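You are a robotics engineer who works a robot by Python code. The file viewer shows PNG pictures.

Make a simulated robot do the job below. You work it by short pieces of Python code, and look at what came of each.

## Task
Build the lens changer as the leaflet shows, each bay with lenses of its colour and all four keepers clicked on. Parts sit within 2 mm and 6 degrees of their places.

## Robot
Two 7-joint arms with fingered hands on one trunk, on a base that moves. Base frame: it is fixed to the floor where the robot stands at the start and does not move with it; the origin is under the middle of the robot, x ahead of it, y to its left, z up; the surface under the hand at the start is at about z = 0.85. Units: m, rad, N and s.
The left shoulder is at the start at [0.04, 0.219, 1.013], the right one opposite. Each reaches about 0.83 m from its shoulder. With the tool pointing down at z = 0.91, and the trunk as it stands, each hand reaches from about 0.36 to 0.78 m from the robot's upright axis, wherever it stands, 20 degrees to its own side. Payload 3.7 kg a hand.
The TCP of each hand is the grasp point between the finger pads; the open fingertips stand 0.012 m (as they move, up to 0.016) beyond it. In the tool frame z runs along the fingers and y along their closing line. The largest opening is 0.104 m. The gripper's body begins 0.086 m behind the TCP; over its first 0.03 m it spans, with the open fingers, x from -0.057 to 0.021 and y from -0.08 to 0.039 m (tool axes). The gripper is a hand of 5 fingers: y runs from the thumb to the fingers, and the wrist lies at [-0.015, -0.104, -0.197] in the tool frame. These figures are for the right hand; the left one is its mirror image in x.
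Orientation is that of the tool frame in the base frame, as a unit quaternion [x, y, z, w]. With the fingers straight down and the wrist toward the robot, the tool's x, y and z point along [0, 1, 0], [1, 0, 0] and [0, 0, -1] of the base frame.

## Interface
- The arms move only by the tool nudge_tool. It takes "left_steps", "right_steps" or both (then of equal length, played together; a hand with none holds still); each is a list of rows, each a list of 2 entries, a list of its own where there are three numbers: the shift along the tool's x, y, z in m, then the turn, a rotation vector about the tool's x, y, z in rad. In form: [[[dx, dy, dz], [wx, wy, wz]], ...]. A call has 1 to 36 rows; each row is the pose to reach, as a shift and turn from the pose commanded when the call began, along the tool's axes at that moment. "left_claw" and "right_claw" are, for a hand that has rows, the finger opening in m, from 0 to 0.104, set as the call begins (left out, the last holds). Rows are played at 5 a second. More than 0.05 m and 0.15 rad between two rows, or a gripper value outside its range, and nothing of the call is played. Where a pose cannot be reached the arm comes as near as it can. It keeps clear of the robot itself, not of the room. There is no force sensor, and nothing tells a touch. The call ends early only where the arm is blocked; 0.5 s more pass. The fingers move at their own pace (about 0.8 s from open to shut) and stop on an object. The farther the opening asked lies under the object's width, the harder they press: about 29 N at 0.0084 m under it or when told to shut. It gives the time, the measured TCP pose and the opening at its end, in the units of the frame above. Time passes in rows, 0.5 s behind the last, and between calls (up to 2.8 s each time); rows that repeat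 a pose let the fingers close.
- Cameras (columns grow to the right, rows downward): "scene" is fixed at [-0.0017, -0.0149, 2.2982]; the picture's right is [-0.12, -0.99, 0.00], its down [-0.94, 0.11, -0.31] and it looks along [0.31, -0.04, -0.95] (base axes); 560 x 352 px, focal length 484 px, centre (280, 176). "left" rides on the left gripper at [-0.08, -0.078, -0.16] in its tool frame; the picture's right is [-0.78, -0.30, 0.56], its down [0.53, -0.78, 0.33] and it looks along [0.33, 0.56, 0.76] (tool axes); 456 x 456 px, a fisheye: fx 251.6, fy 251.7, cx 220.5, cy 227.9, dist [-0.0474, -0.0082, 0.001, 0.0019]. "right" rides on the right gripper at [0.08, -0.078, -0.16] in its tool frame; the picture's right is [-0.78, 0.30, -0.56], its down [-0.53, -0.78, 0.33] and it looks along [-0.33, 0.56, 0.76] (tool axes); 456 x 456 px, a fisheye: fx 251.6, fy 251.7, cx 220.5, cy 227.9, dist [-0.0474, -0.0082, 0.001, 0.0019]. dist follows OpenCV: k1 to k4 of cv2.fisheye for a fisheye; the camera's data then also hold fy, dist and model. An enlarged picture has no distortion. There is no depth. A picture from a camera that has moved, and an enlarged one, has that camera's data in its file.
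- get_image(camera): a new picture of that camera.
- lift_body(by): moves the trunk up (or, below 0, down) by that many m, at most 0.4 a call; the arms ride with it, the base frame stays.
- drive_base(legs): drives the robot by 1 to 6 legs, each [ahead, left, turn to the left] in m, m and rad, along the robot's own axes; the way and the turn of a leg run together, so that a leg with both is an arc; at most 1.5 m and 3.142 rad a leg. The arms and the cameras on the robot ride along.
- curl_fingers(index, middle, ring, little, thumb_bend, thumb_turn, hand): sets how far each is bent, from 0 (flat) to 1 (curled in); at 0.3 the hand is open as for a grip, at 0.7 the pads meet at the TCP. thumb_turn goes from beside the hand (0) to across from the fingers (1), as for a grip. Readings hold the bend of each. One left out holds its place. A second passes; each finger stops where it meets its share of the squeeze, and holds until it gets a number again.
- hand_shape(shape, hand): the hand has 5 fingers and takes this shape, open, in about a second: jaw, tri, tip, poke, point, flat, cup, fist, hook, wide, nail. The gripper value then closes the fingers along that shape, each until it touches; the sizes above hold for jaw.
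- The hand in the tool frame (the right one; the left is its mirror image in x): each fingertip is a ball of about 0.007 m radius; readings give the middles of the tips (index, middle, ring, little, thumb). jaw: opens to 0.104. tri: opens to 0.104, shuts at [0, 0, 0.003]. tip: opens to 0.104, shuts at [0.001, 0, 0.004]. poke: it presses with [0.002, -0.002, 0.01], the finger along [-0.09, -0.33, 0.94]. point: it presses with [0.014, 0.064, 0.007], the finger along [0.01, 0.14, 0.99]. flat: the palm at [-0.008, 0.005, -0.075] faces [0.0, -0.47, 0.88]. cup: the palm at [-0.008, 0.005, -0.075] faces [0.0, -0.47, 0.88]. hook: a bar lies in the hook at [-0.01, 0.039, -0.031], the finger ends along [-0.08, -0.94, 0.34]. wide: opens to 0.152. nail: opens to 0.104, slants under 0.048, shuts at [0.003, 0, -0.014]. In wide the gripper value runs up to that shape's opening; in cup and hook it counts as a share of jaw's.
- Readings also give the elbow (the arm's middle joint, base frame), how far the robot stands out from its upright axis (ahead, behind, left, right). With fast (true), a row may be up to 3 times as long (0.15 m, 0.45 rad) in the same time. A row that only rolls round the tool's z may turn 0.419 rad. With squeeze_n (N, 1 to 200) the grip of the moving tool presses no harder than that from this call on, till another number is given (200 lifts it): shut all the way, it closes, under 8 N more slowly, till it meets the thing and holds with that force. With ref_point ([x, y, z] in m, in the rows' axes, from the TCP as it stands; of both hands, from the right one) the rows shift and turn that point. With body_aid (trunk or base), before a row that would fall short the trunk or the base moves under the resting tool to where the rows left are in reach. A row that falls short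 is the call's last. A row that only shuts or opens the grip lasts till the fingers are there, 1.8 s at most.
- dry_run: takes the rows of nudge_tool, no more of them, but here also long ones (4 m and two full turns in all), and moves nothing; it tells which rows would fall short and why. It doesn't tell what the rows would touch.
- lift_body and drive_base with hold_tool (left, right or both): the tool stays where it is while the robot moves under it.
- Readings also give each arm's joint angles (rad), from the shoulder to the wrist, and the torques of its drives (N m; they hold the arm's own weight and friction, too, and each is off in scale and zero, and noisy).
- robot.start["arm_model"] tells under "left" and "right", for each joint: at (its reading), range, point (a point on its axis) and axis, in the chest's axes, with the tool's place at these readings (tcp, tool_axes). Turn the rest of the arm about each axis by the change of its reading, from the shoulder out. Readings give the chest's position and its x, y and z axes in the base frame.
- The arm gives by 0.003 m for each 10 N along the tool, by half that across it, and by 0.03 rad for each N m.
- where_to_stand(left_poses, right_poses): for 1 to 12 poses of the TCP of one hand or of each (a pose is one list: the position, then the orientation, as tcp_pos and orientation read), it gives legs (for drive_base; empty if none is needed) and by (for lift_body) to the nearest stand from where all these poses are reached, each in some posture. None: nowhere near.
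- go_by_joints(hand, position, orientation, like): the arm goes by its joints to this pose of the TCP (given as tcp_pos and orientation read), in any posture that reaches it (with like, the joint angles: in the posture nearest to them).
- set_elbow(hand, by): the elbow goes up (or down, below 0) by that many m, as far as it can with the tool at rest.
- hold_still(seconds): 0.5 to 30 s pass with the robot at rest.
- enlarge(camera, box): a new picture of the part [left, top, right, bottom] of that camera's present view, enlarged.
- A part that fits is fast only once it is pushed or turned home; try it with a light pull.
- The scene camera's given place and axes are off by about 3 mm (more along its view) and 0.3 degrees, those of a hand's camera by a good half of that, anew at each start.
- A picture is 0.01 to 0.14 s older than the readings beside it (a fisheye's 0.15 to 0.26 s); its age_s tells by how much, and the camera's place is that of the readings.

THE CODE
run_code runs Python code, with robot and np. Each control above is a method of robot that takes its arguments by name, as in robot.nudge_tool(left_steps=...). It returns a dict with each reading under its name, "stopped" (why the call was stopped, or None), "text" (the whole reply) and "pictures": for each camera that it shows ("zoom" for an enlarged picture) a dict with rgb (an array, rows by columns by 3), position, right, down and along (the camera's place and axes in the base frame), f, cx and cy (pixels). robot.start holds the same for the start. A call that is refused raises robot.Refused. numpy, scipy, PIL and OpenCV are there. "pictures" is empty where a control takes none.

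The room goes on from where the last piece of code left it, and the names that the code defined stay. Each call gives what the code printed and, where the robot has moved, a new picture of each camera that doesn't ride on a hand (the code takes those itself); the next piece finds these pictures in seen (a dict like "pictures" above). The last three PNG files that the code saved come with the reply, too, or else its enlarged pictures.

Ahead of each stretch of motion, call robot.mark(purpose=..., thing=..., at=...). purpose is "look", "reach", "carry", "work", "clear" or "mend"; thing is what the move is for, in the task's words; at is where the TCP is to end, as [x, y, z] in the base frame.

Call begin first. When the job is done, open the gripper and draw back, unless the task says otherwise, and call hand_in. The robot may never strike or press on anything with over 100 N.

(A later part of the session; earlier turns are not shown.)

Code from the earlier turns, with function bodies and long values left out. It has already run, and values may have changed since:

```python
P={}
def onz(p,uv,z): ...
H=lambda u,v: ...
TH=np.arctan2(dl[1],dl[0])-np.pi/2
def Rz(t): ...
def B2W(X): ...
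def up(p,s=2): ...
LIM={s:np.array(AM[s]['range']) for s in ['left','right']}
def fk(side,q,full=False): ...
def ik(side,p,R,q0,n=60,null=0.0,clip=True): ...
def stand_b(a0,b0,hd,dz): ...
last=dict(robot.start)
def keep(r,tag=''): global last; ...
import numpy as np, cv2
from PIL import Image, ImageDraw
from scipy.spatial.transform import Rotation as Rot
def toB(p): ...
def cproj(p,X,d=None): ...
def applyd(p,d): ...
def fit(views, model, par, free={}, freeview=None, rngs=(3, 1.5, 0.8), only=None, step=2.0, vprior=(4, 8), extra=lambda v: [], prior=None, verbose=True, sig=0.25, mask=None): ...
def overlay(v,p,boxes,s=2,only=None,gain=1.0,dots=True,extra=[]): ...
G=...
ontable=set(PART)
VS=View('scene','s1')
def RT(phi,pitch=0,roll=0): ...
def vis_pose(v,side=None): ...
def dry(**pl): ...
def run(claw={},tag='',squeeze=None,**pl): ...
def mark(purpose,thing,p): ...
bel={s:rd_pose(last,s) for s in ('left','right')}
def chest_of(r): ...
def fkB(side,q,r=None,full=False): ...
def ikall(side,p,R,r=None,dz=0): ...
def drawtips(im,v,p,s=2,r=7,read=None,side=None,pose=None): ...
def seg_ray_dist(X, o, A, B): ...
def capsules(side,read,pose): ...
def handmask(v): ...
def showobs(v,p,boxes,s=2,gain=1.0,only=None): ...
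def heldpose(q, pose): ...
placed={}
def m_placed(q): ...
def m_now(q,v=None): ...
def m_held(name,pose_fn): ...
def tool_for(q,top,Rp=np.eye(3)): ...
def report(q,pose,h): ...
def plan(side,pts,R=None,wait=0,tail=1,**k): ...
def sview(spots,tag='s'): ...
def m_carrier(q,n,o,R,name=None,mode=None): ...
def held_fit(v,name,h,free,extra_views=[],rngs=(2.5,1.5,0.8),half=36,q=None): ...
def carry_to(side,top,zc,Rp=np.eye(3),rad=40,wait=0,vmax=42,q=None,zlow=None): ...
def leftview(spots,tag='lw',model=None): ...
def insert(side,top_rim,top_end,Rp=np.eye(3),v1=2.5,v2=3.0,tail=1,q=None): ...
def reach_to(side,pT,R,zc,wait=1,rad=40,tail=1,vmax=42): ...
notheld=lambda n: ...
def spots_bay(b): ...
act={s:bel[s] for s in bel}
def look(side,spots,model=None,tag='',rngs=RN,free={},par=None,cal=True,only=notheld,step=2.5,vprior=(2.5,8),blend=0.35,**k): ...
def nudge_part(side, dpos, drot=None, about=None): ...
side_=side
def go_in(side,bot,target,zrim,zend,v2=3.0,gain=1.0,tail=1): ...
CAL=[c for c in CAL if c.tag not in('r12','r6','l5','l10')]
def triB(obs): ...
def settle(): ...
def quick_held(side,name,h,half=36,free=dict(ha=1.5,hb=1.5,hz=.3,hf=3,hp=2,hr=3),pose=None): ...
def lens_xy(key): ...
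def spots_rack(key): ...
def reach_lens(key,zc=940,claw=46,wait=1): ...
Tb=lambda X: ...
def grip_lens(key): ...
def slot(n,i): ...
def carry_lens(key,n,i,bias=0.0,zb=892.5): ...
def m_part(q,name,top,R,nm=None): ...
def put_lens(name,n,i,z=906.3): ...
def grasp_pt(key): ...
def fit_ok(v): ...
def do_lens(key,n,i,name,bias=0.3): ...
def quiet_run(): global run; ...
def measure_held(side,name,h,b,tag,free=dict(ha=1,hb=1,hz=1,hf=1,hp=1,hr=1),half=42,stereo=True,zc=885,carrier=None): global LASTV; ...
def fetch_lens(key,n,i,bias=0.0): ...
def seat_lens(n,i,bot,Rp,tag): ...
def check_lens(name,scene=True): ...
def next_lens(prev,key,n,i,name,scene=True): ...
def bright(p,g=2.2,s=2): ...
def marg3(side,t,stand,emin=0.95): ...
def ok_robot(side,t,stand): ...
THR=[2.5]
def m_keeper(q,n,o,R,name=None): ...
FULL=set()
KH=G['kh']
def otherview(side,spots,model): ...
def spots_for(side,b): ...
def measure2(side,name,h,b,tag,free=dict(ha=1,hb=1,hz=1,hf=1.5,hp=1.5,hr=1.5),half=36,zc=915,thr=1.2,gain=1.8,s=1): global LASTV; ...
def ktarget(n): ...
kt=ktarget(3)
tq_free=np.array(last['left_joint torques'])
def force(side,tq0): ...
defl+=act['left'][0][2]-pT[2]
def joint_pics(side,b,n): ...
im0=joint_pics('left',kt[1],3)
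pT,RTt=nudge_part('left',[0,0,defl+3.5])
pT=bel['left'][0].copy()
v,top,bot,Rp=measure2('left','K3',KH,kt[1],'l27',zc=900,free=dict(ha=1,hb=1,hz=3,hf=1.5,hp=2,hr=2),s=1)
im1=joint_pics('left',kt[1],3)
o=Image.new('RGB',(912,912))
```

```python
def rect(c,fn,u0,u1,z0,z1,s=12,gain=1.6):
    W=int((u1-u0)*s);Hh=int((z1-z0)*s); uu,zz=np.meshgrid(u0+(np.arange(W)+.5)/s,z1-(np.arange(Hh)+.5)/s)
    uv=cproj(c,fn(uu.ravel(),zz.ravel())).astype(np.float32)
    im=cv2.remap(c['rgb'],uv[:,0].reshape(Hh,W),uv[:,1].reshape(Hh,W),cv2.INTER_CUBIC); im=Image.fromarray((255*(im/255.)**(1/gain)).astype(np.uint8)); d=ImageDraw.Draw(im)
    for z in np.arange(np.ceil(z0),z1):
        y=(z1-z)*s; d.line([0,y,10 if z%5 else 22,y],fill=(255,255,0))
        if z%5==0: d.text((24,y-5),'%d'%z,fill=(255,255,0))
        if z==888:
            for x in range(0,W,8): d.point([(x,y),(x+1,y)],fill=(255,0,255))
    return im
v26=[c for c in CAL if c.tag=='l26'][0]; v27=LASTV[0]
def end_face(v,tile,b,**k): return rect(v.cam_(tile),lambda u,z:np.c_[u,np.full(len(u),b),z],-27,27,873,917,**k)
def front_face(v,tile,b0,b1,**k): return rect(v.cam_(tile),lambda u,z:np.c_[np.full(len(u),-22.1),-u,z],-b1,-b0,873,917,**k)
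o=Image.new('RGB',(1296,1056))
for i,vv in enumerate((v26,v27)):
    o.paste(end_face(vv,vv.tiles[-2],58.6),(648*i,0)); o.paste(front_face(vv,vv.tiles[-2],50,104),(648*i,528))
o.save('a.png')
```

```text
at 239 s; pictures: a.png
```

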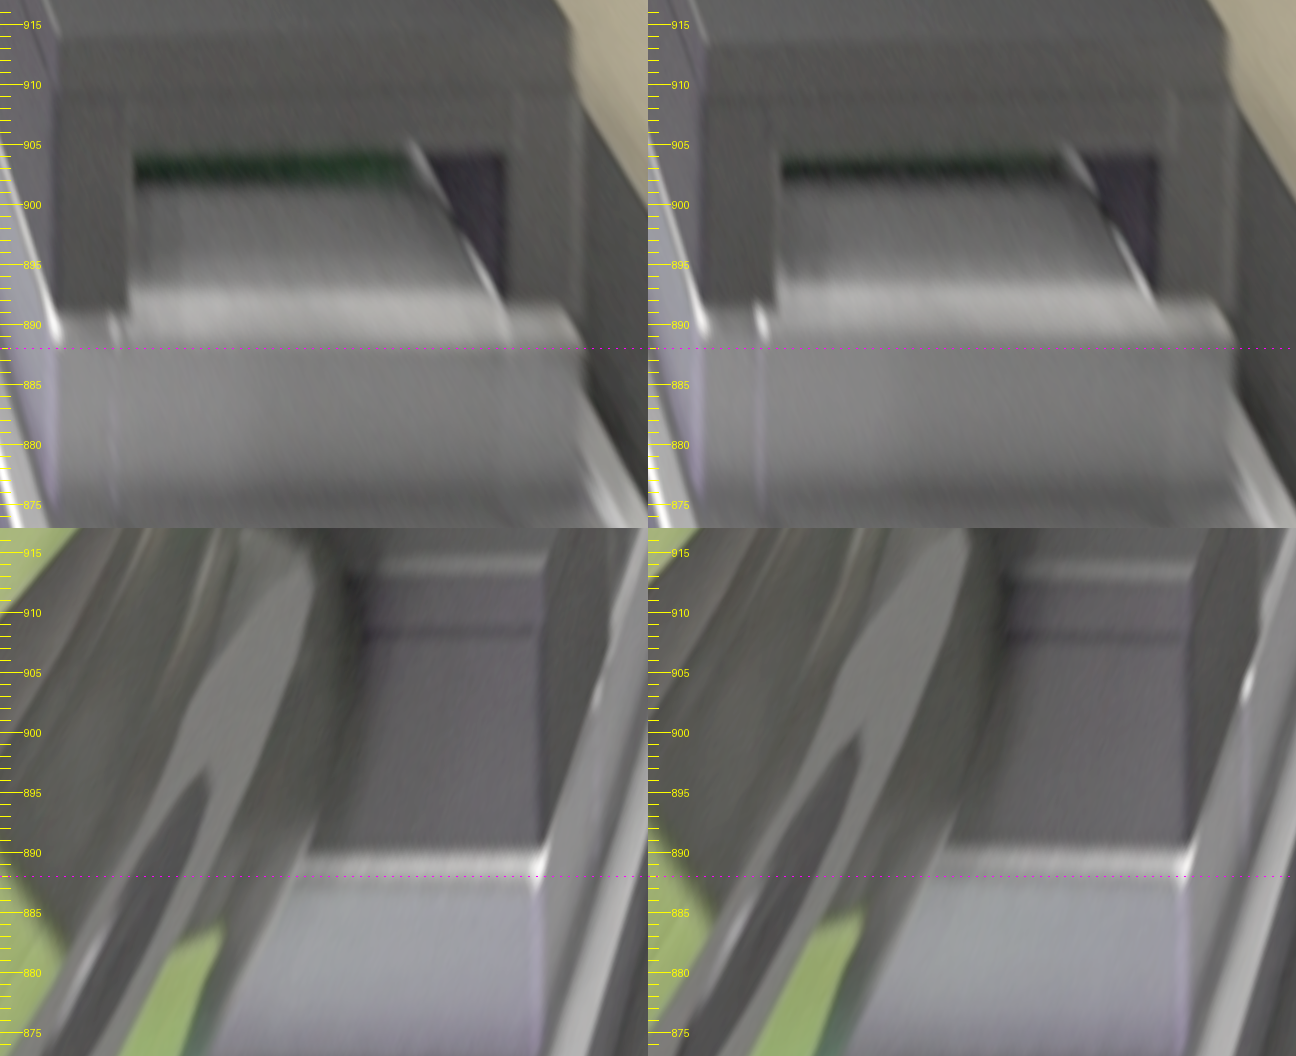

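```python
ev27=LASTV[1][0]
pT,RTt=nudge_part('left',[0,0.3,2.5])
run(left=plan('left',[pT],RTt,vmax=3,acc=3,tail=0),tag='L K3 pull2'); settle(); print('F',force('left',tq_free))
v,top,bot,Rp=measure2('left','K3',KH,kt[1],'l28',zc=900,free=dict(ha=1,hb=1,hz=2,hf=1.5,hp=2,hr=2),s=1)
ev=LASTV[1][0]
o=Image.new('RGB',(1296,1056))
for i,(vv,e) in enumerate(((v27,ev27),(v,ev))):
    o.paste(end_face(e,e.tiles[0],58.6),(648*i,0)); o.paste(front_face(vv,vv.tiles[-2] if i==0 else vv.tiles[-1],50,104),(648*i,528))
o.save('a.png')
```

```text
left t 239.9 read [ -0.   78.3 912.5] [ 0.58 -0.25  0.06] bel [  1.8  79.9 914.1] [ 0.52 -0.31 -0.17] gap 0.0334 q [ 2.24  0.5  -1.42  2.16  1.67 -1.7   1.68] elb [ -76.  384. 1085.] chz 0.9024
F [-0.7  1.   2. ]
left l28 n 1478 of 1567 med|e| 0.13 in.4 0.94 d [-2.2  -1.31  3.69  2.32 -0.03  2.15]
vis [  2.2   79.28 914.26] [ 0.59 -0.14  0.05] vis-bel [ 0.4  -0.58  0.15] [0.22 0.17 0.07]
right ow n 1824 of 1861 med|e| 0.12 in.4 0.98 d [ 2.95  3.16 -3.08  0.33 -2.52  0.43]
left l28 n 450 of 492 med|e| 0.09 in.4 0.97 d [-2.2  -1.31  3.69  2.32 -0.03  2.15]
right ow n 378 of 383 med|e| 0.20 in.4 0.87 d [ 2.95  3.16 -3.08  0.33 -2.52  0.43]
ha=-2.52(0.04) hb=-1.24(0.06) hz=2.87(0.06) hf=-1.12(0.13) hp=-0.68(0.14) hr=1.44(0.12)
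part top [ -0.32  78.01 917.12] bottom [  0.03  78.62 893.39] ypr [-0.53 -0.82  1.48]
at 240 s; pictures: scene, a.png
```

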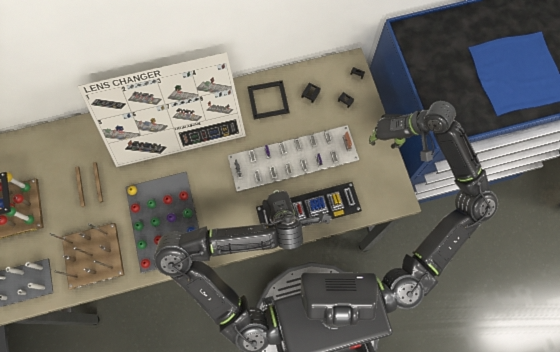

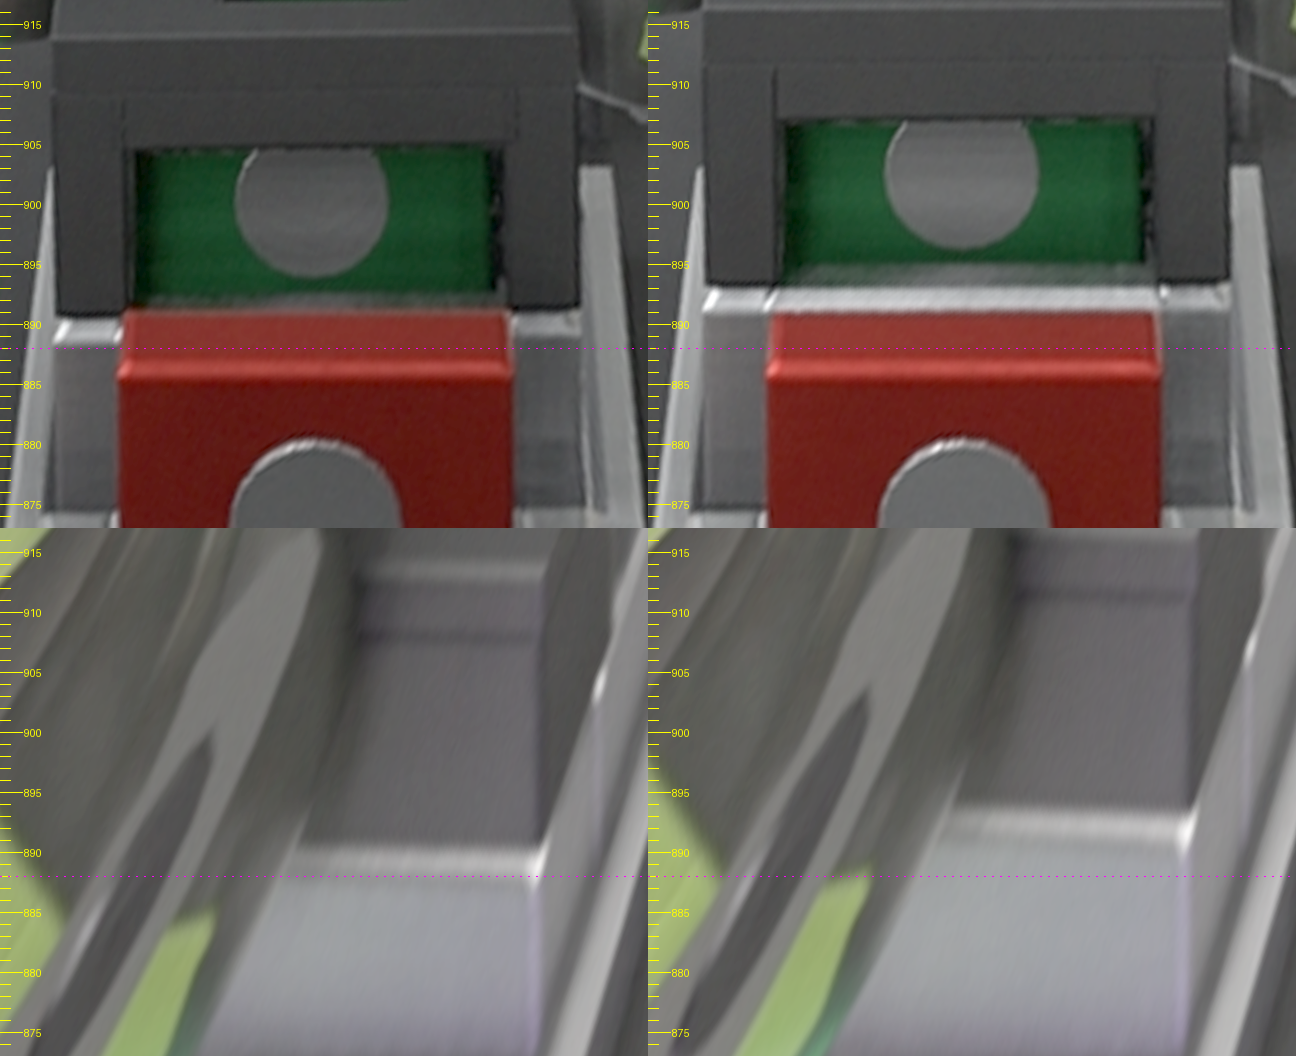

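```python
pT,RTt=nudge_part('left',[0,0.5,913.1-top[2]-1.0])
run(left=plan('left',[pT],RTt,vmax=3,acc=3,tail=0),tag='L K3 back')
mark('clear','three-slot keeper',[-20,318,960])
p0=bel['left'][0]
pl=plan('left',[[p0[0],p0[1],962],[-20,325,962]],RT(-85),wait=1,rad=28,rot_span=(1,2),tail=0)
d=dry(left=pl); assert d['text'].startswith('every')
r=run(left=pl,claw={'left':60},tag='L park'); settle()
placed['K3']=1; G.update(K3A=-0.2,K3B=78.8,K3Z=913.1,K3F=0,K3P=0,K3R=0)
vl=look('left',[([0,110,885],45),([0,30,885],45),([0,-60,885],50),([150,170,880],50),([140,50,880],55)],tag='l29',only=lambda n:n[:2]!='K3' and n!='C3')
def check_keeper(n,vs):
    global FULL
    nm='K%d'%n; FULL={nm}; THR[0]=1.2
    for v in vs: v.around([0,G[nm+'B'],900],32,16)
    fit(vs,m_now,G,free={nm+k:s for k,s in zip('ABZFPR',(.7,.7,2,1,1,1))},freeview=[],only=lambda x:x.startswith(nm),rngs=(1.5,.8),step=1.5,mask=handmask)
    side_(*[showobs(v,v.tiles[-1],m_now(G),1,gain=1.6) for v in vs]).save('a.png'); THR[0]=2.5; FULL=set()
vS=sview([]); vS.others=[]
check_keeper(3,[vl,vS])
def boxdist(X,lo,hi): return np.linalg.norm(np.maximum(0,np.maximum(np.array(lo)-X,X-np.array(hi))),axis=-1)
def cabdist(pts):
    S,E,W=pts[1],pts[3],pts[5]; t=np.linspace(0,1,15)[:,None]
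    f=lambda X:np.minimum(boxdist(X,[57,-1200,0],[505,-400,977]),boxdist(X,[15,-1200,0],[60,-420,945]))
    return round(float(min(f(S+(E-S)*t).min()-55,f(E+(W-E)*t).min()-55,f(E[None]).min()-78)),0)
def fake(st):
    x,y,hd,dz=stand_b(*st); return {'chest position':[x,y,1.0117+dz],'chest axes':Rz(hd).T.tolist()}
for st in [(-270,-45,10,-.10),(-270,-45,10,-.04)]:
    for n in ('K1','K2','K4'):
        o=[x for x in ikall('right',[G[n+'a'],G[n+'b'],875],RT(G[n+'f']),fake(st)) if x[1][5]<0 and x[1][1]<1.57 and x[0]>0.05 and x[1][2]<0]
        print(st,n)
        for m,q,E in sorted(o,key=lambda x:x[1][2])[::4]:
            pts=fkB('right',q,fake(st),True)[2]; print('   ',round(m,2),q.round(2),pts[3].round(0),cabdist(pts))
```

```text
left t 241.3 read [  0.   78.8 909.6] [ 0.58 -0.32 -0.02] bel [  2.2  79.8 909.2] [ 0.55 -0.25 -0.1 ] gap 0.0334 q [ 2.24  0.5  -1.42  2.17  1.67 -1.7   1.68] elb [ -75.  389. 1083.] chz 0.9024
dry: every row is in reach
left fingertips at the last pose, as now bent (base frame): [[0.272, 0.154, 0.957], [0.289, 0.158, 0.958], [0.299, 0.189, 1.026], [0.311, 0.193, 1.032], [0.269, 0.207, 0.958]]
left t 246.6 read [-21.5 323.5 962.3] [-85.21   0.01  -0.11] bel [-20. 325. 962.] [-85.   0.   0.] gap 0.061 q [ 1.84  1.22 -0.99  1.75  2.35 -1.85 -0.55] elb [-183.  544.  949.] chz 0.9027
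left l29 n 1209 of 1250 med|e| 0.10 in.4 0.95 d [-1.88  2.25  3.93 -1.12 -2.17  3.58]
vis [-20.89 325.   963.34] [-85.07  -0.11  -0.03] vis-bel [-0.89 -0.    1.34] [-0.11  0.02 -0.07]
left l29 n 888 of 913 med|e| 0.10 in.4 0.98 d [-1.88  2.25  3.93 -1.12 -2.17  3.58]
scene s n 193 of 200 med|e| 0.10 in.4 0.96 d [ 1.62 -0.38  6.59  5.55  4.84 -4.  ]
K3A=-0.45(0.03) K3B=78.93(0.07) K3Z=913.69(0.05) K3F=0.13(0.09) K3P=-0.41(0.10) K3R=-0.33(0.10)
(-270, -45, 10, -0.1) K1
    0.05 [ 2.19  0.63 -2.51  0.77  2.78 -1.16 -0.9 ] [  58. -387. 1053.] -1.0
    0.45 [ 2.07  0.71 -2.12  0.77  2.41 -1.23 -0.77] [  62. -404. 1025.] -30.0
    0.68 [ 1.91  0.75 -1.68  0.77  2.06 -1.33 -0.69] [  70. -411.  994.] -61.0
    0.55 [ 1.74  0.74 -1.24  0.77  1.73 -1.46 -0.64] [  80. -407.  962.] -78.0
    0.41 [ 1.6   0.67 -0.82  0.77  1.41 -1.6  -0.64] [  92. -391.  935.] -69.0
    0.28 [ 1.51  0.57 -0.44  0.77  1.09 -1.72 -0.69] [ 103. -367.  915.] -45.0
    0.18 [ 1.47  0.45 -0.1   0.77  0.75 -1.83 -0.77] [ 113. -337.  905.] -15.0
(-270, -45, 10, -0.1) K2
    0.13 [ 2.47  0.82 -2.43  1.51  2.21 -0.86 -0.11] [  -5. -445. 1081.] 43.0
    0.62 [ 2.18  0.95 -1.94  1.51  1.89 -1.08  0.03] [  15. -467. 1021.] -17.0
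    0.68 [ 1.78  0.97 -1.35  1.51  1.62 -1.32  0.08] [  38. -466.  957.] -66.0
    0.44 [ 1.44  0.86 -0.82  1.51  1.38 -1.57  0.06] [  62. -442.  899.] -78.0
    0.2 [ 1.26  0.67 -0.43  1.51  1.12 -1.81 -0.02] [  83. -398.  852.] -76.0
(-270, -45, 10, -0.1) K4
    0.05 [ 2.32  0.42 -2.52  1.16  2.65 -0.81 -0.38] [  51. -331. 1100.] 64.0
    0.42 [ 2.17  0.55 -2.15  1.16  2.23 -0.94 -0.19] [  67. -360. 1061.] 15.0
    0.83 [ 1.96  0.62 -1.74  1.16  1.89 -1.11 -0.08] [  83. -373. 1013.] -33.0
    0.7 [ 1.74  0.61 -1.31  1.16  1.59 -1.31 -0.04] [  98. -369.  963.] -47.0
    0.5 [ 1.54  0.53 -0.91  1.16  1.3  -1.5  -0.07] [ 110. -347.  918.] -25.0
    0.32 [ 1.41  0.39 -0.55  1.16  1.01 -1.68 -0.15] [ 118. -310.  882.] 12.0
    0.17 [ 1.34  0.22 -0.23  1.16  0.7  -1.83 -0.28] [ 120. -263.  860.] 59.0
(-270, -45, 10, -0.04) K1
    0.06 [ 2.13  0.69 -2.51  0.9   2.75 -1.01 -0.92] [  59. -402. 1094.] 39.0
    0.48 [ 1.99  0.78 -2.09  0.9   2.36 -1.09 -0.77] [  61. -422. 1060.] 5.0
    0.79 [ 1.79  0.82 -1.63  0.9   2.01 -1.22 -0.67] [  66. -429. 1021.] -34.0
    0.63 [ 1.58  0.8  -1.16  0.9   1.69 -1.37 -0.63] [  75. -423.  983.] -72.0
    0.48 [ 1.42  0.71 -0.73  0.9   1.38 -1.53 -0.63] [  85. -404.  950.] -78.0
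    0.33 [ 1.32  0.59 -0.35  0.9   1.06 -1.68 -0.69] [  96. -374.  926.] -52.0
    0.21 [ 1.29  0.45 -0.02  0.9   0.73 -1.8  -0.78] [ 107. -338.  914.] -16.0
(-270, -45, 10, -0.04) K2
    0.14 [ 2.37  0.87 -2.43  1.6   2.09 -0.74 -0.05] [   5. -455. 1116.] 65.0
    0.66 [ 2.03  1.01 -1.9   1.6   1.77 -0.98  0.07] [  18. -477. 1050.] 5.0
    0.76 [ 1.58  1.01 -1.26  1.6   1.53 -1.24  0.09] [  34. -475.  981.] -54.0
    0.51 [ 1.24  0.88 -0.73  1.6   1.3  -1.5   0.05] [  51. -448.  918.] -78.0
    0.27 [ 1.06  0.67 -0.35  1.6   1.06 -1.74 -0.05] [  67. -402.  867.] -78.0
    0.06 [ 1.01  0.44 -0.07  1.6   0.78 -1.94 -0.21] [  80. -339.  836.] -17.0
(-270, -45, 10, -0.04) K4
    0.06 [ 2.24  0.46 -2.51  1.25  2.56 -0.67 -0.35] [  63. -340. 1139.] 95.0
    0.43 [ 2.07  0.6  -2.14  1.25  2.13 -0.82 -0.13] [  75. -372. 1094.] 42.0
    0.85 [ 1.84  0.67 -1.71  1.25  1.79 -1.02 -0.04] [  87. -386. 1041.] -13.0
    0.78 [ 1.6   0.65 -1.27  1.25  1.5  -1.23 -0.02] [  97. -380.  986.] -57.0
    0.57 [ 1.39  0.55 -0.86  1.25  1.23 -1.44 -0.06] [ 105. -356.  935.] -34.0
    0.38 [ 1.25  0.4  -0.51  1.25  0.96 -1.63 -0.16] [ 108. -316.  896.] 6.0
    0.23 [ 1.18  0.22 -0.2   1.25  0.66 -1.78 -0.31] [ 108. -265.  872.] 57.0
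at 247 s; pictures: scene, a.png
```

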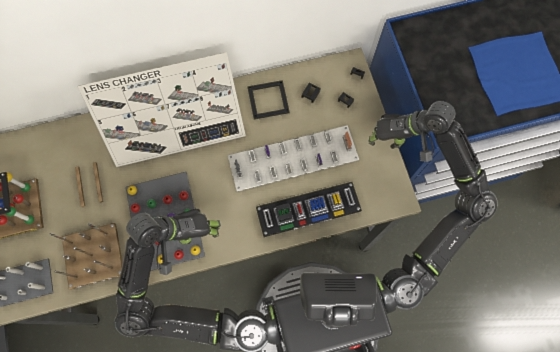

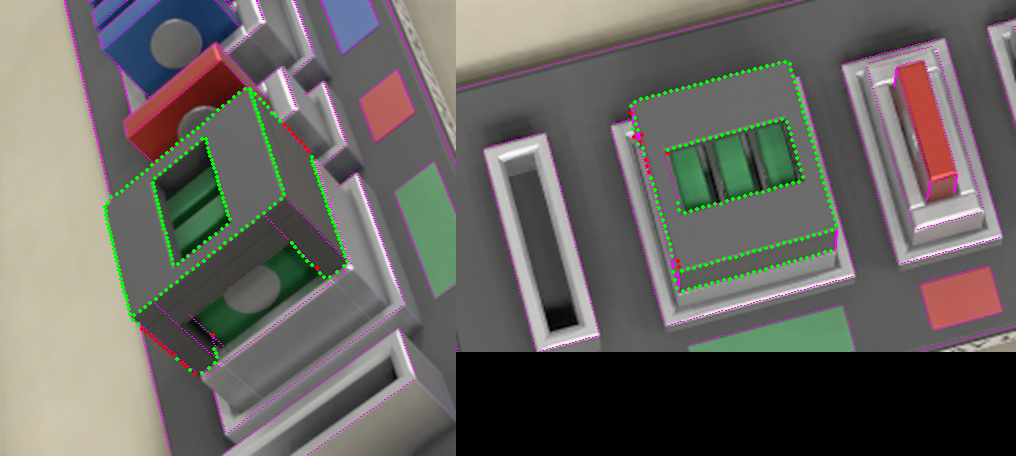

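```python
e2=otherview('left',[([0,79,900],36)],m_now)
check_keeper(3,[vl,e2])
o=Image.new('RGB',(1296,528)); o.paste(end_face(ev,ev.tiles[0],58.6),(0,0)); o.paste(end_face(e2,e2.tiles[0],58.6),(648,0)); o.save('b.png')
def best_clear(n,st,q3rng=(-2.2,-1.3),roll=0):
    o=[x for x in ikall('right',[G[n+'a'],G[n+'b'],875],RT(G[n+'f'],0,roll),fake(st)) if x[1][5]<0 and x[1][1]<1.57 and x[0]>0.05 and q3rng[0]<x[1][2]<q3rng[1]]
    if not o: return None
    c=[cabdist(fkB('right',q,fake(st),True)[2]) for m,q,E in o[::2]]; return (round(float(o[0][1][3]),2),min(c),max(c))
for st in [(-340,32,0,-.11),(-340,32,0,0),(-290,32,0,0),(-240,32,0,0),(-240,32,0,.05),(-240,32,10,0),(-240,32,20,0),(-260,32,20,0),(-240,60,20,-.05),(-220,80,20,-.11),(-260,0,10,0.03),(-270,0,15,0.05),(-270,-45,10,0.05)]:
    print(st,[(n,best_clear(n,st)) for n in('K1','K2','K4')])
```

```text
right ow n 2090 of 2141 med|e| 0.13 in.4 0.95 d [ 1.97  2.79 -1.53  1.7  -2.15  1.34]
left l29 n 1130 of 1164 med|e| 0.10 in.4 0.98 d [-1.88  2.25  3.93 -1.12 -2.17  3.58]
right ow n 673 of 678 med|e| 0.15 in.4 0.86 d [ 1.97  2.79 -1.53  1.7  -2.15  1.34]
K3A=-0.36(0.02) K3B=78.73(0.04) K3Z=913.54(0.02) K3F=0.12(0.07) K3P=-0.37(0.07) K3R=-0.23(0.07)
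(-340, 32, 0, -0.11) [('K1', None), ('K2', (0.72, 25.0, 50.0)), ('K4', None)]
(-340, 32, 0, 0) [('K1', None), ('K2', (0.93, 35.0, 75.0)), ('K4', None)]
(-290, 32, 0, 0) [('K1', None), ('K2', (1.27, -0.0, 63.0)), ('K4', (0.9, 28.0, 90.0))]
(-240, 32, 0, 0) [('K1', (0.7, -20.0, 28.0)), ('K2', (1.54, -5.0, 49.0)), ('K4', (1.26, -7.0, 73.0))]
(-240, 32, 0, 0.05) [('K1', (0.73, 9.0, 43.0)), ('K2', (1.56, 9.0, 71.0)), ('K4', (1.28, 8.0, 105.0))]
(-240, 32, 10, 0) [('K1', (0.99, -26.0, 29.0)), ('K2', (1.7, -0.0, 31.0)), ('K4', (1.47, -32.0, 46.0))]
(-240, 32, 20, 0) [('K1', (1.17, -29.0, -3.0)), ('K2', None), ('K4', (1.63, -24.0, 29.0))]
(-260, 32, 20, 0) [('K1', (1.05, -18.0, 5.0)), ('K2', (1.74, -4.0, -4.0)), ('K4', (1.54, -24.0, 8.0))]
(-240, 60, 20, -0.05) [('K1', (1.04, -54.0, -40.0)), ('K2', None), ('K4', (1.57, -38.0, -13.0))]
(-220, 80, 20, -0.11) [('K1', (0.98, -38.0, -38.0)), ('K2', (1.68, -58.0, -58.0)), ('K4', (1.56, -32.0, -30.0))]
(-260, 0, 10, 0.03) [('K1', (0.95, -10.0, 42.0)), ('K2', (1.66, 12.0, 60.0)), ('K4', (1.38, -19.0, 57.0))]
(-270, 0, 15, 0.05) [('K1', (0.99, -8.0, 43.0)), ('K2', (1.69, 9.0, 42.0)), ('K4', (1.42, 8.0, 72.0))]
(-270, -45, 10, 0.05) [('K1', (0.97, 5.0, 43.0)), ('K2', (1.65, 23.0, 66.0)), ('K4', (1.31, -7.0, 95.0))]
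at 247 s; pictures: a.png, b.png
```

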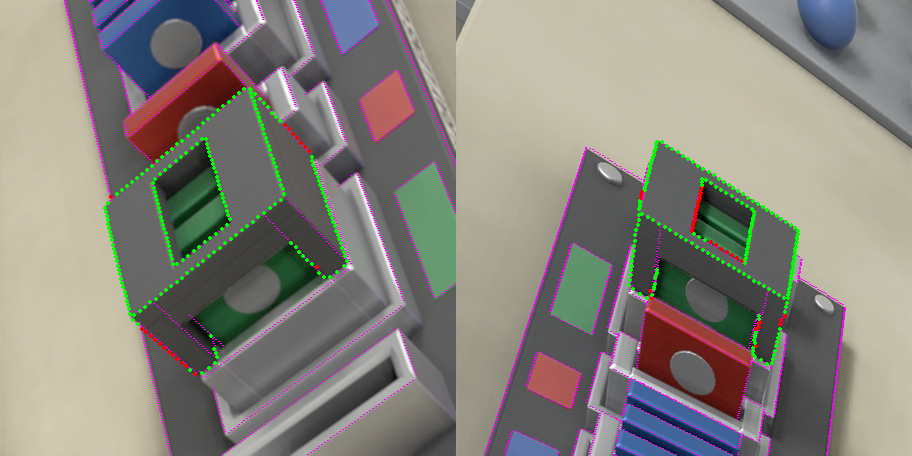

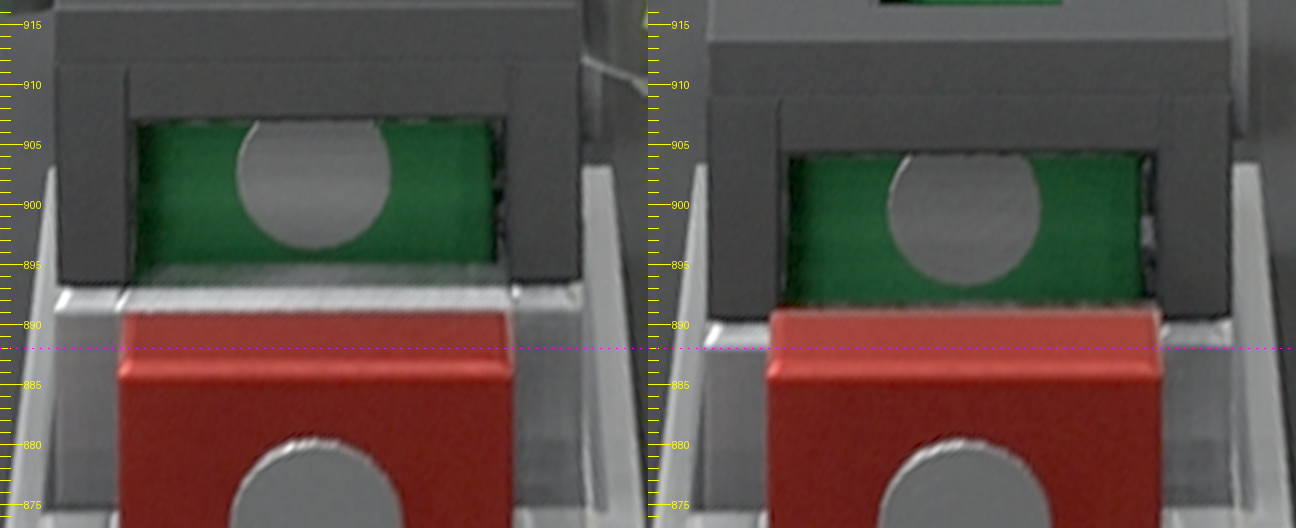

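```python
vS=sview([]); p=toB(robot.enlarge(camera='scene',box=[40,205,170,295])['pictures']['zoom']); c=applyd(p,VS.d)
im=up(p); d=ImageDraw.Draw(im)
for a in range(-100,151,50):
    for b in range(500,751,50):
        u=(cproj(c,np.array([[a,b,866.]]))[0]+.5)*2; d.ellipse([u[0]-2,u[1]-2,u[0]+2,u[1]+2],fill=(255,0,255)); d.text((u[0]+3,u[1]),'%d,%d'%(a,b),fill=(255,255,0))
im.save('a.png')
cb=applyd(toB(P['S_body']),VS.d)
for uv in [(300,455),(790,398)]: print('chest front',B2W(onz(cb,H(*uv),1070)/1000).round(3))
def emu(side,poses,q0=None,r=None,verbose=True):
    r=r or last; cp,cR=chest_of(r); q=np.array(last[side+'_joint angles'] if q0 is None else q0); out=[]
    for p,R in poses:
        q,e,_=ik(side,cR.T@(B2W(p/1000)-cp),cR.T@Rz(TH)@R,q,n=20,clip=True); pts=fkB(side,q,r,True)[2]; L=LIM[side]
        out.append((q.copy(),e,pts,min((q-L[:,0]).min(),(L[:,1]-q).min())))
    if verbose: print('end q',q.round(2),'elbow',out[-1][2][3].round(0),'max err %.4f'%max(o[1] for o in out),'min margin %.2f'%min(o[3] for o in out),'min cab',min(cabdist(o[2]) for o in out) if side=='right' else '','end cab',cabdist(out[-1][2]),'min elbow z',round(min(o[2][3][2] for o in out)))
    return out
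def kgrasp(n,off=2.5):
    R=RT(G[n+'f']); return np.array([G[n+'a'],G[n+'b'],G['zt']+G['kh']-3.0])+off*R[:,1],R
pg,R_=kgrasp('K2'); pl=plan('right',[[pg[0],pg[1],955],pg],R_,rad=35,tail=0)
o=emu('right',pl); d=dry(right=pl)
```

```text
chest front [0.1   0.136 1.07 ]
chest front [ 0.098 -0.138  1.07 ]
end q [ 1.81  0.53 -1.41  0.72  1.79 -1.33 -0.46] elbow [ -25. -329.  975.] max err 0.0000 min margin 0.19 min cab 26.0 end cab 26.0 min elbow z 975
dry: every row is in reach
right fingertips at the last pose, as now bent (base frame): [[0.713, -0.29, 0.869], [0.697, -0.32, 0.92], [0.707, -0.333, 0.929], [0.715, -0.342, 0.935], [0.673, -0.332, 0.87]]
at 247 s; pictures: scene, a.png
```

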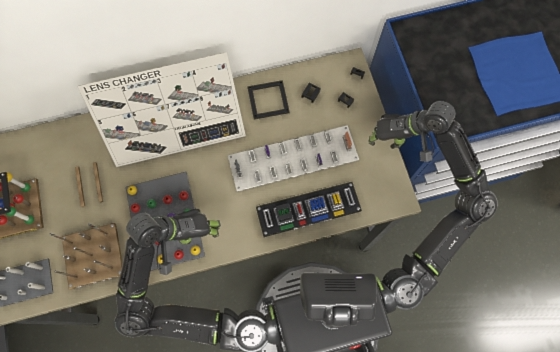

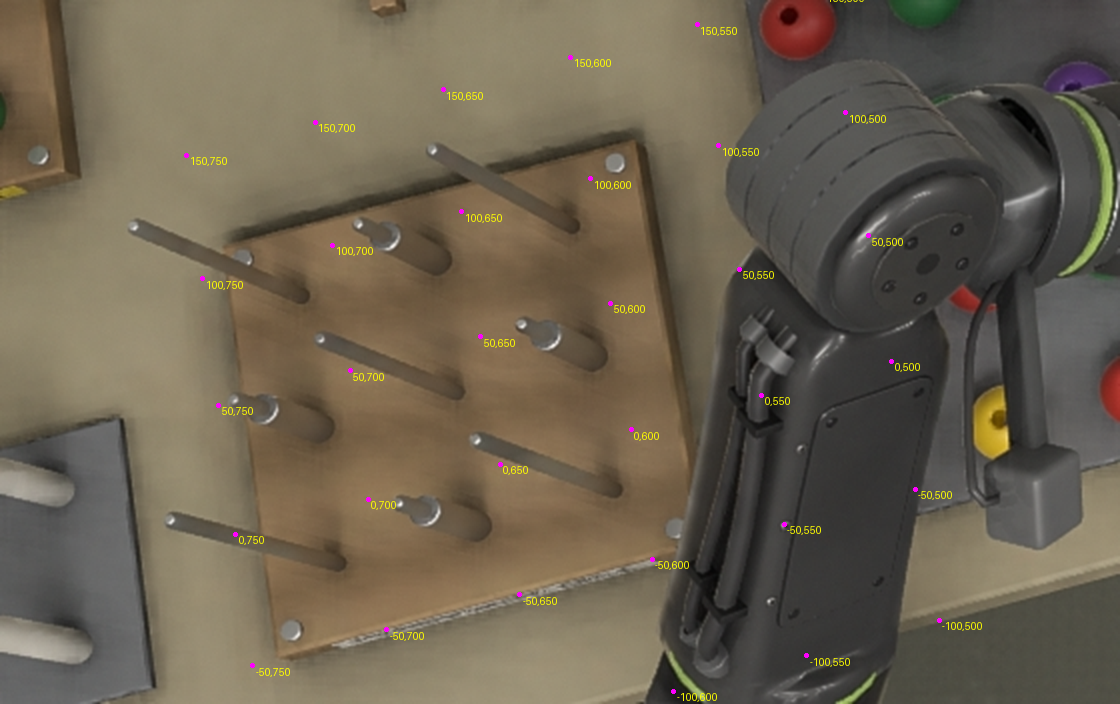

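```python
bel['right']=(vis_pose(e2)[0],bel['right'][1])
mark('reach','two-slot keeper',pg)
pl=plan('right',[[pg[0],pg[1],955],pg+[0,0,36]],R_,rad=35,tail=0)
r=run(right=pl,tag='R hover K2')
r=keep(robot.hand_shape(shape='tri',hand='right'),'shape')
def spots_k(n): return [([G[n+'a'],G[n+'b'],866],36),([376,-116,866],40),([406,-287,866],36),([215,-160,875],45),([220,-60,870],50)]
v=look('right',spots_k('K2'),tag='r31')
p=v.tiles[0]; side_(drawtips(overlay(v,p,m_now(G),1,gain=1.5),v,p,1),overlay(v,v.full,m_now(G),1)).save('a.png'); print(cabdist(fkB('right',last['right_joint angles'],None,True)[2]))
```

```text
right t 250.3 read [ 321.6 -220.8  911.9] [38.39  0.15  0.06] bel [ 322.7 -218.   910.7] [38.47  0.    0.  ] gap 0.043 q [ 1.88  0.46 -1.4   0.57  1.79 -1.41 -0.52] elb [ -22. -312.  996.] chz 0.9046
right r31 n 441 of 482 med|e| 0.06 in.4 1.00 d [ 2.08  3.16 -1.68 -2.5  -5.18  1.47]
vis [ 323.46 -219.65  912.33] [38.67  0.03 -0.31] vis-bel [ 0.71 -1.7   1.6 ] [-0.26 -0.17  0.2 ]
46.0
at 254 s; pictures: scene, a.png
```

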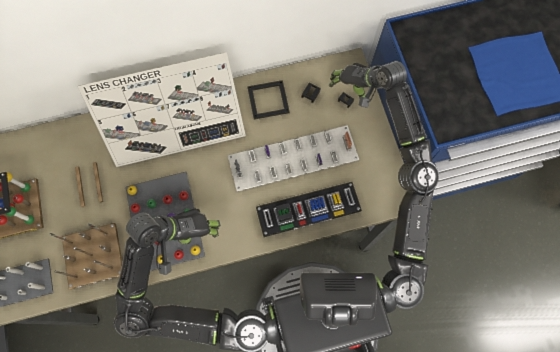

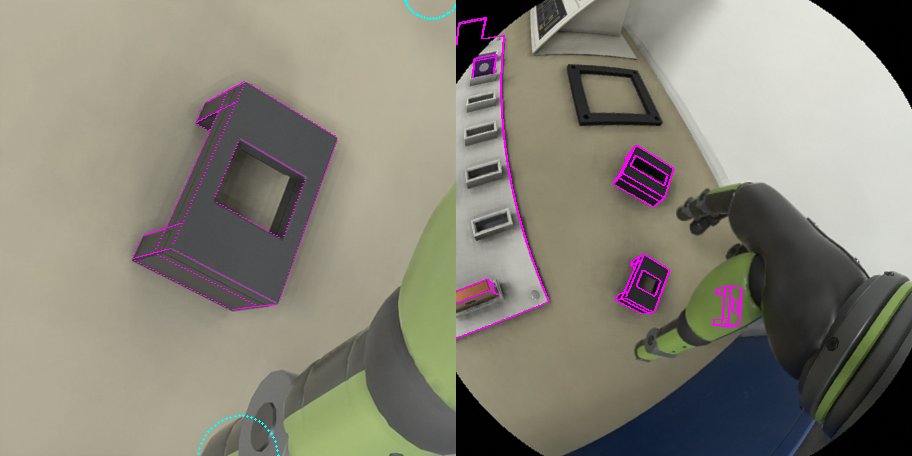

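```python
def grip_keeper(n,pg,squeeze=22,claw=60):
    r=run(right=plan('right',[pg],vmax=11,acc=6,tail=0),claw={'right':claw},tag='R at '+n)
    r=run(right=[bel['right']],claw={'right':0},squeeze=squeeze,tag='R grip '+n); print(r['right_fingertips'])
    ontable.discard(n); G.update(ha=-2.6,hb=0,hz=3,hf=0,hp=0,hr=0)
    v=look('right',spots_k(n)[1:],tag='g'+n,model=m_held(n,vis_pose))
    G['hz']=G['zt']+KH-act['right'][0][2]
    THR[0]=1.2; pt,mh=held_fit(v,n,KH,dict(ha=2,hb=2,hz=.5,hf=3,hp=1,hr=1),half=34); THR[0]=2.5
    drawtips(showobs(v,pt,mh(G,v),1,gain=1.8),v,pt,1).save('b.png')
    assert 0.032<r['right_finger_gap']<0.042 and abs(G['hb'])<3.5
grip_keeper('K2',pg)
kt=ktarget(2); print(kt)
mark('carry','two-slot keeper',[kt[0]+2.6,kt[1],910])
pl=carry_to('right',[kt[0],kt[1],912+KH],962,rad=[60,20])[:-1]
o=emu('right',pl); d=dry(right=pl); assert d['text'].startswith('every')
r=run(right=pl,tag='R over K2 bay'); settle()
v,top,bot,Rp=measure2('right','K2',KH,kt[1],'r32',zc=922,s=1); print('err',bot[:2]-kt)
```

```text
right t 258.0 read [ 320.9 -219.5  872.6] [38.39  0.15  0.06] bel [ 322.7 -218.   874.7] [38.54  0.01 -0.11] gap 0.0611 q [ 1.8   0.54 -1.39  0.74  1.77 -1.34 -0.45] elb [ -24. -333.  973.] chz 0.9046
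right t 259.3 read [ 320.9 -219.4  872.5] [38.39  0.15  0.06] bel [ 322.7 -218.   874.7] [38.54  0.01 -0.11] gap 0.039 q [ 1.8   0.54 -1.39  0.74  1.77 -1.34 -0.45] elb [ -28. -333.  974.] chz 0.9046
[[0.0089, 0.0257, 0.004], [-0.0096, 0.0249, 0.0025], [-0.0251, -0.0069, -0.0575], [-0.0357, -0.009, -0.0632], [-0.0003, -0.0289, 0.0035]]
right gK2 n 469 of 501 med|e| 0.09 in.4 0.96 d [ 2.96  1.62 -0.01 -2.56 -4.31 -1.33]
vis [ 322.53 -218.23  874.59] [38.64  0.04 -0.17] vis-bel [-0.21 -0.28 -0.14] [-0.06 -0.01  0.1 ]
right gK2 n 151 of 164 med|e| 0.05 in.4 0.98 d [ 2.96  1.62 -0.01 -2.56 -4.31 -1.33]
ha=-4.09(0.17) hb=0.09(0.19) hz=3.08(0.33) hf=0.28(0.27) hp=-0.28(0.34) hr=0.09(0.41)
part top [ 319.28 -220.7   877.68] bottom [ 319.37 -220.66  853.94] ypr [38.91 -0.24 -0.07]
[ -0.1748 -85.1724]
end q [ 2.3   0.75 -1.44  2.2   1.73 -1.69  1.46] elbow [-119. -386. 1071.] max err 0.0000 min margin 0.29 min cab 31.0 end cab 109.0 min elbow z 979
dry: every row is in reach
right fingertips at the last pose, as now bent (base frame): [[0.381, -0.209, 0.927], [0.384, -0.227, 0.928], [0.355, -0.247, 0.988], [0.355, -0.258, 0.994], [0.329, -0.226, 0.928]]
right t 263.0 read [  3.3 -84.8 930.7] [-0.15  0.5  -0.13] bel [  3.9 -85.3 933.1] [-0.28  0.28 -0.1 ] gap 0.0363 q [ 2.33  0.74 -1.47  2.19  1.75 -1.67  1.46] elb [-124. -388. 1076.] chz 0.9025
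right r32 n 1589 of 1670 med|e| 0.12 in.4 0.97 d [ 3.81 -1.06 -0.26  0.62 -1.26  1.01]
vis [  4.99 -84.94 932.92] [-0.14  0.57 -0.07] vis-bel [ 1.09  0.35 -0.14] [0.02 0.29 0.14]
left ow n 1108 of 1212 med|e| 0.12 in.4 0.93 d [-0.96  1.86  2.84 -3.63 -1.36  2.49]
right r32 n 376 of 423 med|e| 0.08 in.4 0.96 d [ 3.81 -1.06 -0.26  0.62 -1.26  1.01]
left ow n 323 of 339 med|e| 0.08 in.4 1.00 d [-0.96  1.86  2.84 -3.63 -1.36  2.49]
ha=-2.99(0.05) hb=0.04(0.06) hz=4.20(0.06) hf=-0.18(0.13) hp=-0.42(0.13) hr=-0.48(0.16)
part top [  2.04 -84.89 937.15] bottom [  1.98 -85.12 913.41] ypr [-0.31  0.15 -0.56]
err [2.1529 0.0555]
at 263 s; pictures: scene, b.png, a.png
```

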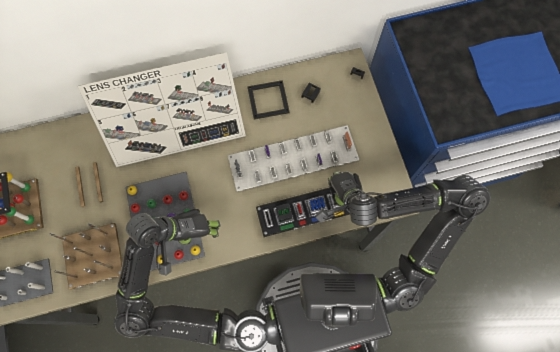

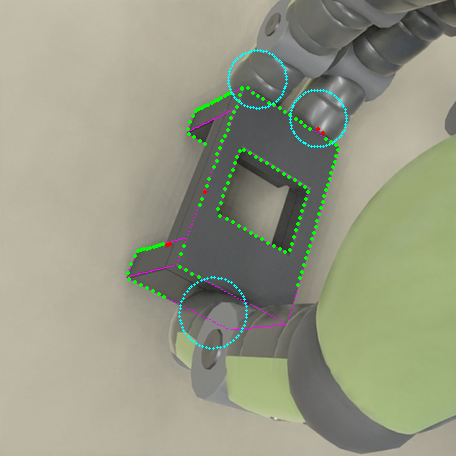

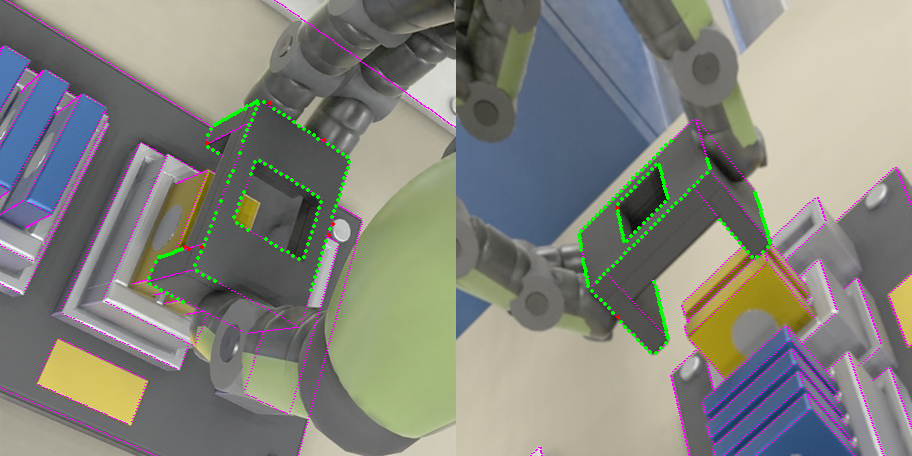

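```python
import inspect
pT,_=nudge_part('right',np.r_[(kt-bot[:2])*0.9,909.3-bot[2]])
mark('carry','keeper for the yellow bay',pT)
run(right=plan('right',[pT],vmax=3,acc=2,tail=0),tag='K2 rim'); settle()
v,top,bot,Rp=measure2('right','K2',KH,kt[1],'K2rim',zc=918)
print('bot',bot.round(2),'err',(bot[:2]-kt).round(2),'rv',(Rot.from_matrix(Rp).as_rotvec()*57.3).round(2))
```

```text
right t 265.0 read [  0.7 -85.7 926.5] [-0.15  0.5  -0.13] bel [  3.1 -85.  928.8] [-0.23  0.38 -0.09] gap 0.0357 q [ 2.33  0.75 -1.48  2.21  1.74 -1.66  1.48] elb [-123. -388. 1073.] chz 0.9025
right K2rim n 1585 of 1675 med|e| 0.12 in.4 0.95 d [ 3.79 -0.95 -0.56  1.14 -1.56  1.5 ]
vis [  2.94 -84.7  927.78] [-0.12  0.58 -0.07] vis-bel [-0.11  0.28 -1.03] [0.02 0.2  0.11]
left ow n 1143 of 1214 med|e| 0.12 in.4 0.92 d [-1.02  1.8   2.97 -3.27 -1.49  2.58]
right K2rim n 371 of 416 med|e| 0.08 in.4 0.98 d [ 3.79 -0.95 -0.56  1.14 -1.56  1.5 ]
left ow n 330 of 347 med|e| 0.09 in.4 0.98 d [-1.02  1.8   2.97 -3.27 -1.49  2.58]
ha=-2.86(0.05) hb=-0.11(0.06) hz=4.05(0.06) hf=1.65(0.13) hp=-0.04(0.13) hr=0.28(0.16)
part top [  0.12 -84.8  931.86] bottom [ -0.11 -84.71 908.12] ypr [1.53 0.54 0.23]
bot [ -0.11 -84.71 908.12] err [0.07 0.46] rv [0.22 0.55 1.53]
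at 266 s; pictures: scene, a.png
```

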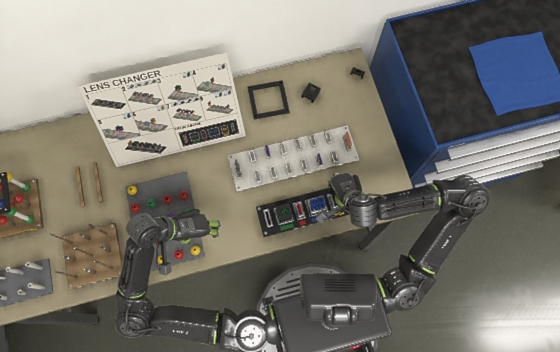

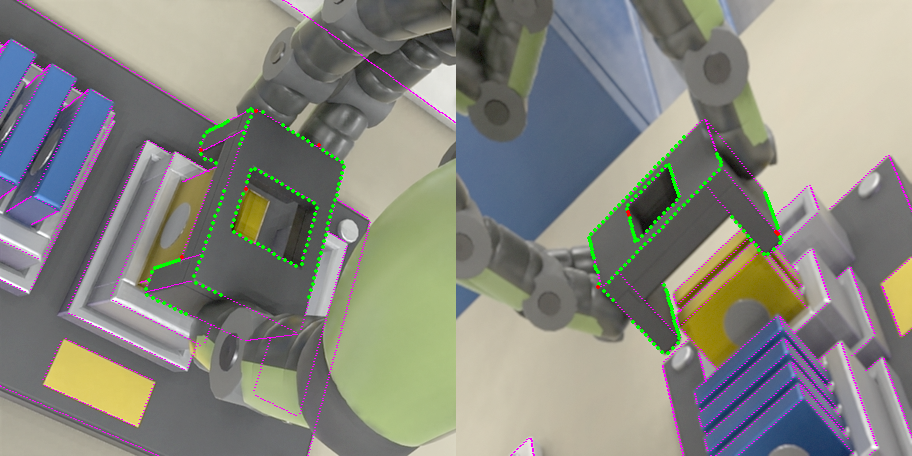

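```python
tq0=np.array(last['right_joint torques'])
P_=go_in('right',bot,kt,908.1,888.6,v2=4,tail=0,gain=.9)
mark('carry','keeper for the yellow bay',P_[-1][0])
run(right=P_,tag='K2 in'); settle(); pc=bel['right'][0].copy()
print('F',force('right',tq0))
v,top,bot,Rp=measure2('right','K2',KH,kt[1],'K2in',zc=905)
defl=act['right'][0][2]-pc[2]
print('top',top.round(2),'bot',bot.round(2),'err',(bot[:2]-kt).round(2),'rv',(Rot.from_matrix(Rp).as_rotvec()*57.3).round(2),'defl',defl)
```

```text
right t 267.3 read [  1.4 -85.3 908.3] [-0.15  0.5  -0.13] bel [  2.9 -85.1 908.3] [-0.19  0.45 -0.08] gap 0.0343 q [ 2.3   0.76 -1.49  2.26  1.71 -1.64  1.51] elb [-120. -390. 1066.] chz 0.9025
F [-2.4 -0.8 -2.1]
right K2in n 1607 of 1678 med|e| 0.13 in.4 0.95 d [ 4.13  0.1  -1.35  1.71 -0.46 -1.1 ]
vis [  2.69 -85.59 909.36] [-0.13  0.4  -0.09] vis-bel [-0.19 -0.47  1.1 ] [-0.01 -0.05  0.06]
left ow n 1065 of 1141 med|e| 0.12 in.4 0.92 d [-1.15  1.73  3.07 -2.87 -1.53  2.69]
right K2in n 418 of 443 med|e| 0.09 in.4 0.97 d [ 4.13  0.1  -1.35  1.71 -0.46 -1.1 ]
left ow n 310 of 332 med|e| 0.11 in.4 0.97 d [-1.15  1.73  3.07 -2.87 -1.53  2.69]
ha=-2.76(0.05) hb=0.48(0.06) hz=4.11(0.06) hf=1.13(0.16) hp=-0.50(0.15) hr=0.26(0.15)
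part top [ -0.04 -85.1  913.49] bottom [  0.   -85.02 889.75] ypr [ 1.   -0.1   0.18]
top [ -0.04 -85.1  913.49] bot [  0.   -85.02 889.75] err [0.18 0.15] rv [ 0.19 -0.1   1.  ] defl 1.102740482948093
at 268 s; pictures: scene, a.png
```

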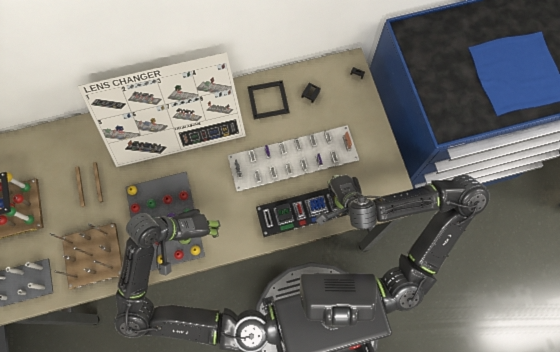

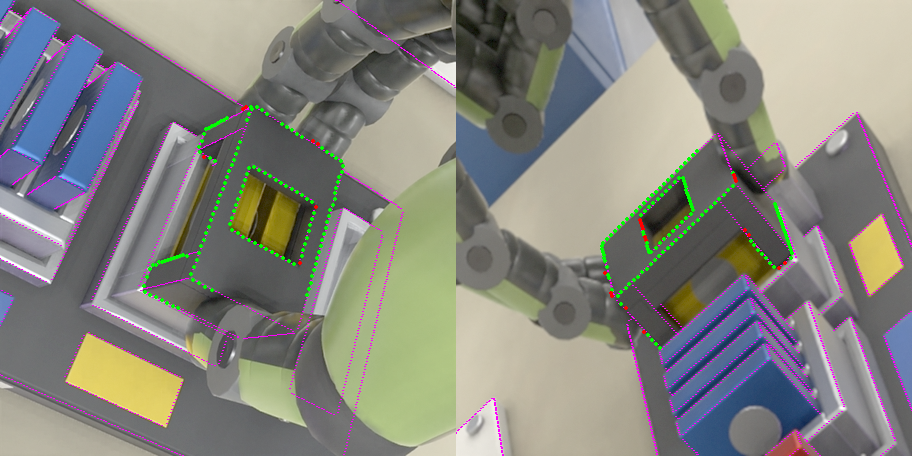

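```python
p0,R0=bel['right']; pc=p0+[0,0,-6.5]
mark('work','keeper for the yellow bay',pc)
P_=[(p0+[0,0,-z],R0) for z in (2.5,4.5,5.8,6.5)]
run(right=P_,tag='K2 press'); settle()
print('F',force('right',tq0))
v,top,bot,Rp=measure2('right','K2',KH,kt[1],'K2press',zc=905)
defl=act['right'][0][2]-pc[2]
print('top',top.round(2),'bot',bot.round(2),'err',(bot[:2]-kt).round(2),'rv',(Rot.from_matrix(Rp).as_rotvec()*57.3).round(2),'defl',defl)
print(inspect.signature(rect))
```

```text
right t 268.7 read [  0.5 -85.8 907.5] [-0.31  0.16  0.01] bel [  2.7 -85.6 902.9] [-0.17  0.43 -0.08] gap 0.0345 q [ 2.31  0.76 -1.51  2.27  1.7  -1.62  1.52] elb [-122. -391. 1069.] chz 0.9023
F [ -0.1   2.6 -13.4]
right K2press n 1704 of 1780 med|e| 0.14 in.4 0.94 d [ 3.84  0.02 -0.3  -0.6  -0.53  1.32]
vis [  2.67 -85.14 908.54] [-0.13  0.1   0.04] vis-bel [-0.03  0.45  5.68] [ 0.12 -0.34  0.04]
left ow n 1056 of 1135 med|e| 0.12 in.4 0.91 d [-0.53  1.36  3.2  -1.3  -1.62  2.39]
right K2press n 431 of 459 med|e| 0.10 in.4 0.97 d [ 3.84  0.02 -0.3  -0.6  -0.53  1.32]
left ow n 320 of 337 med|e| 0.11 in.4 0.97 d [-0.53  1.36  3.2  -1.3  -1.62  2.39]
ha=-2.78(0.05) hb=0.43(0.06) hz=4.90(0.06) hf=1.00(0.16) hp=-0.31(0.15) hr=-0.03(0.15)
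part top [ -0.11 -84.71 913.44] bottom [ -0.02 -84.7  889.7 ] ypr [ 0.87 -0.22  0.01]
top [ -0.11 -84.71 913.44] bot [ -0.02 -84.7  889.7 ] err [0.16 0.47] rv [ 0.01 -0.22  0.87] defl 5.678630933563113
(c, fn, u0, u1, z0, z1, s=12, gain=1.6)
at 269 s; pictures: scene, a.png
```

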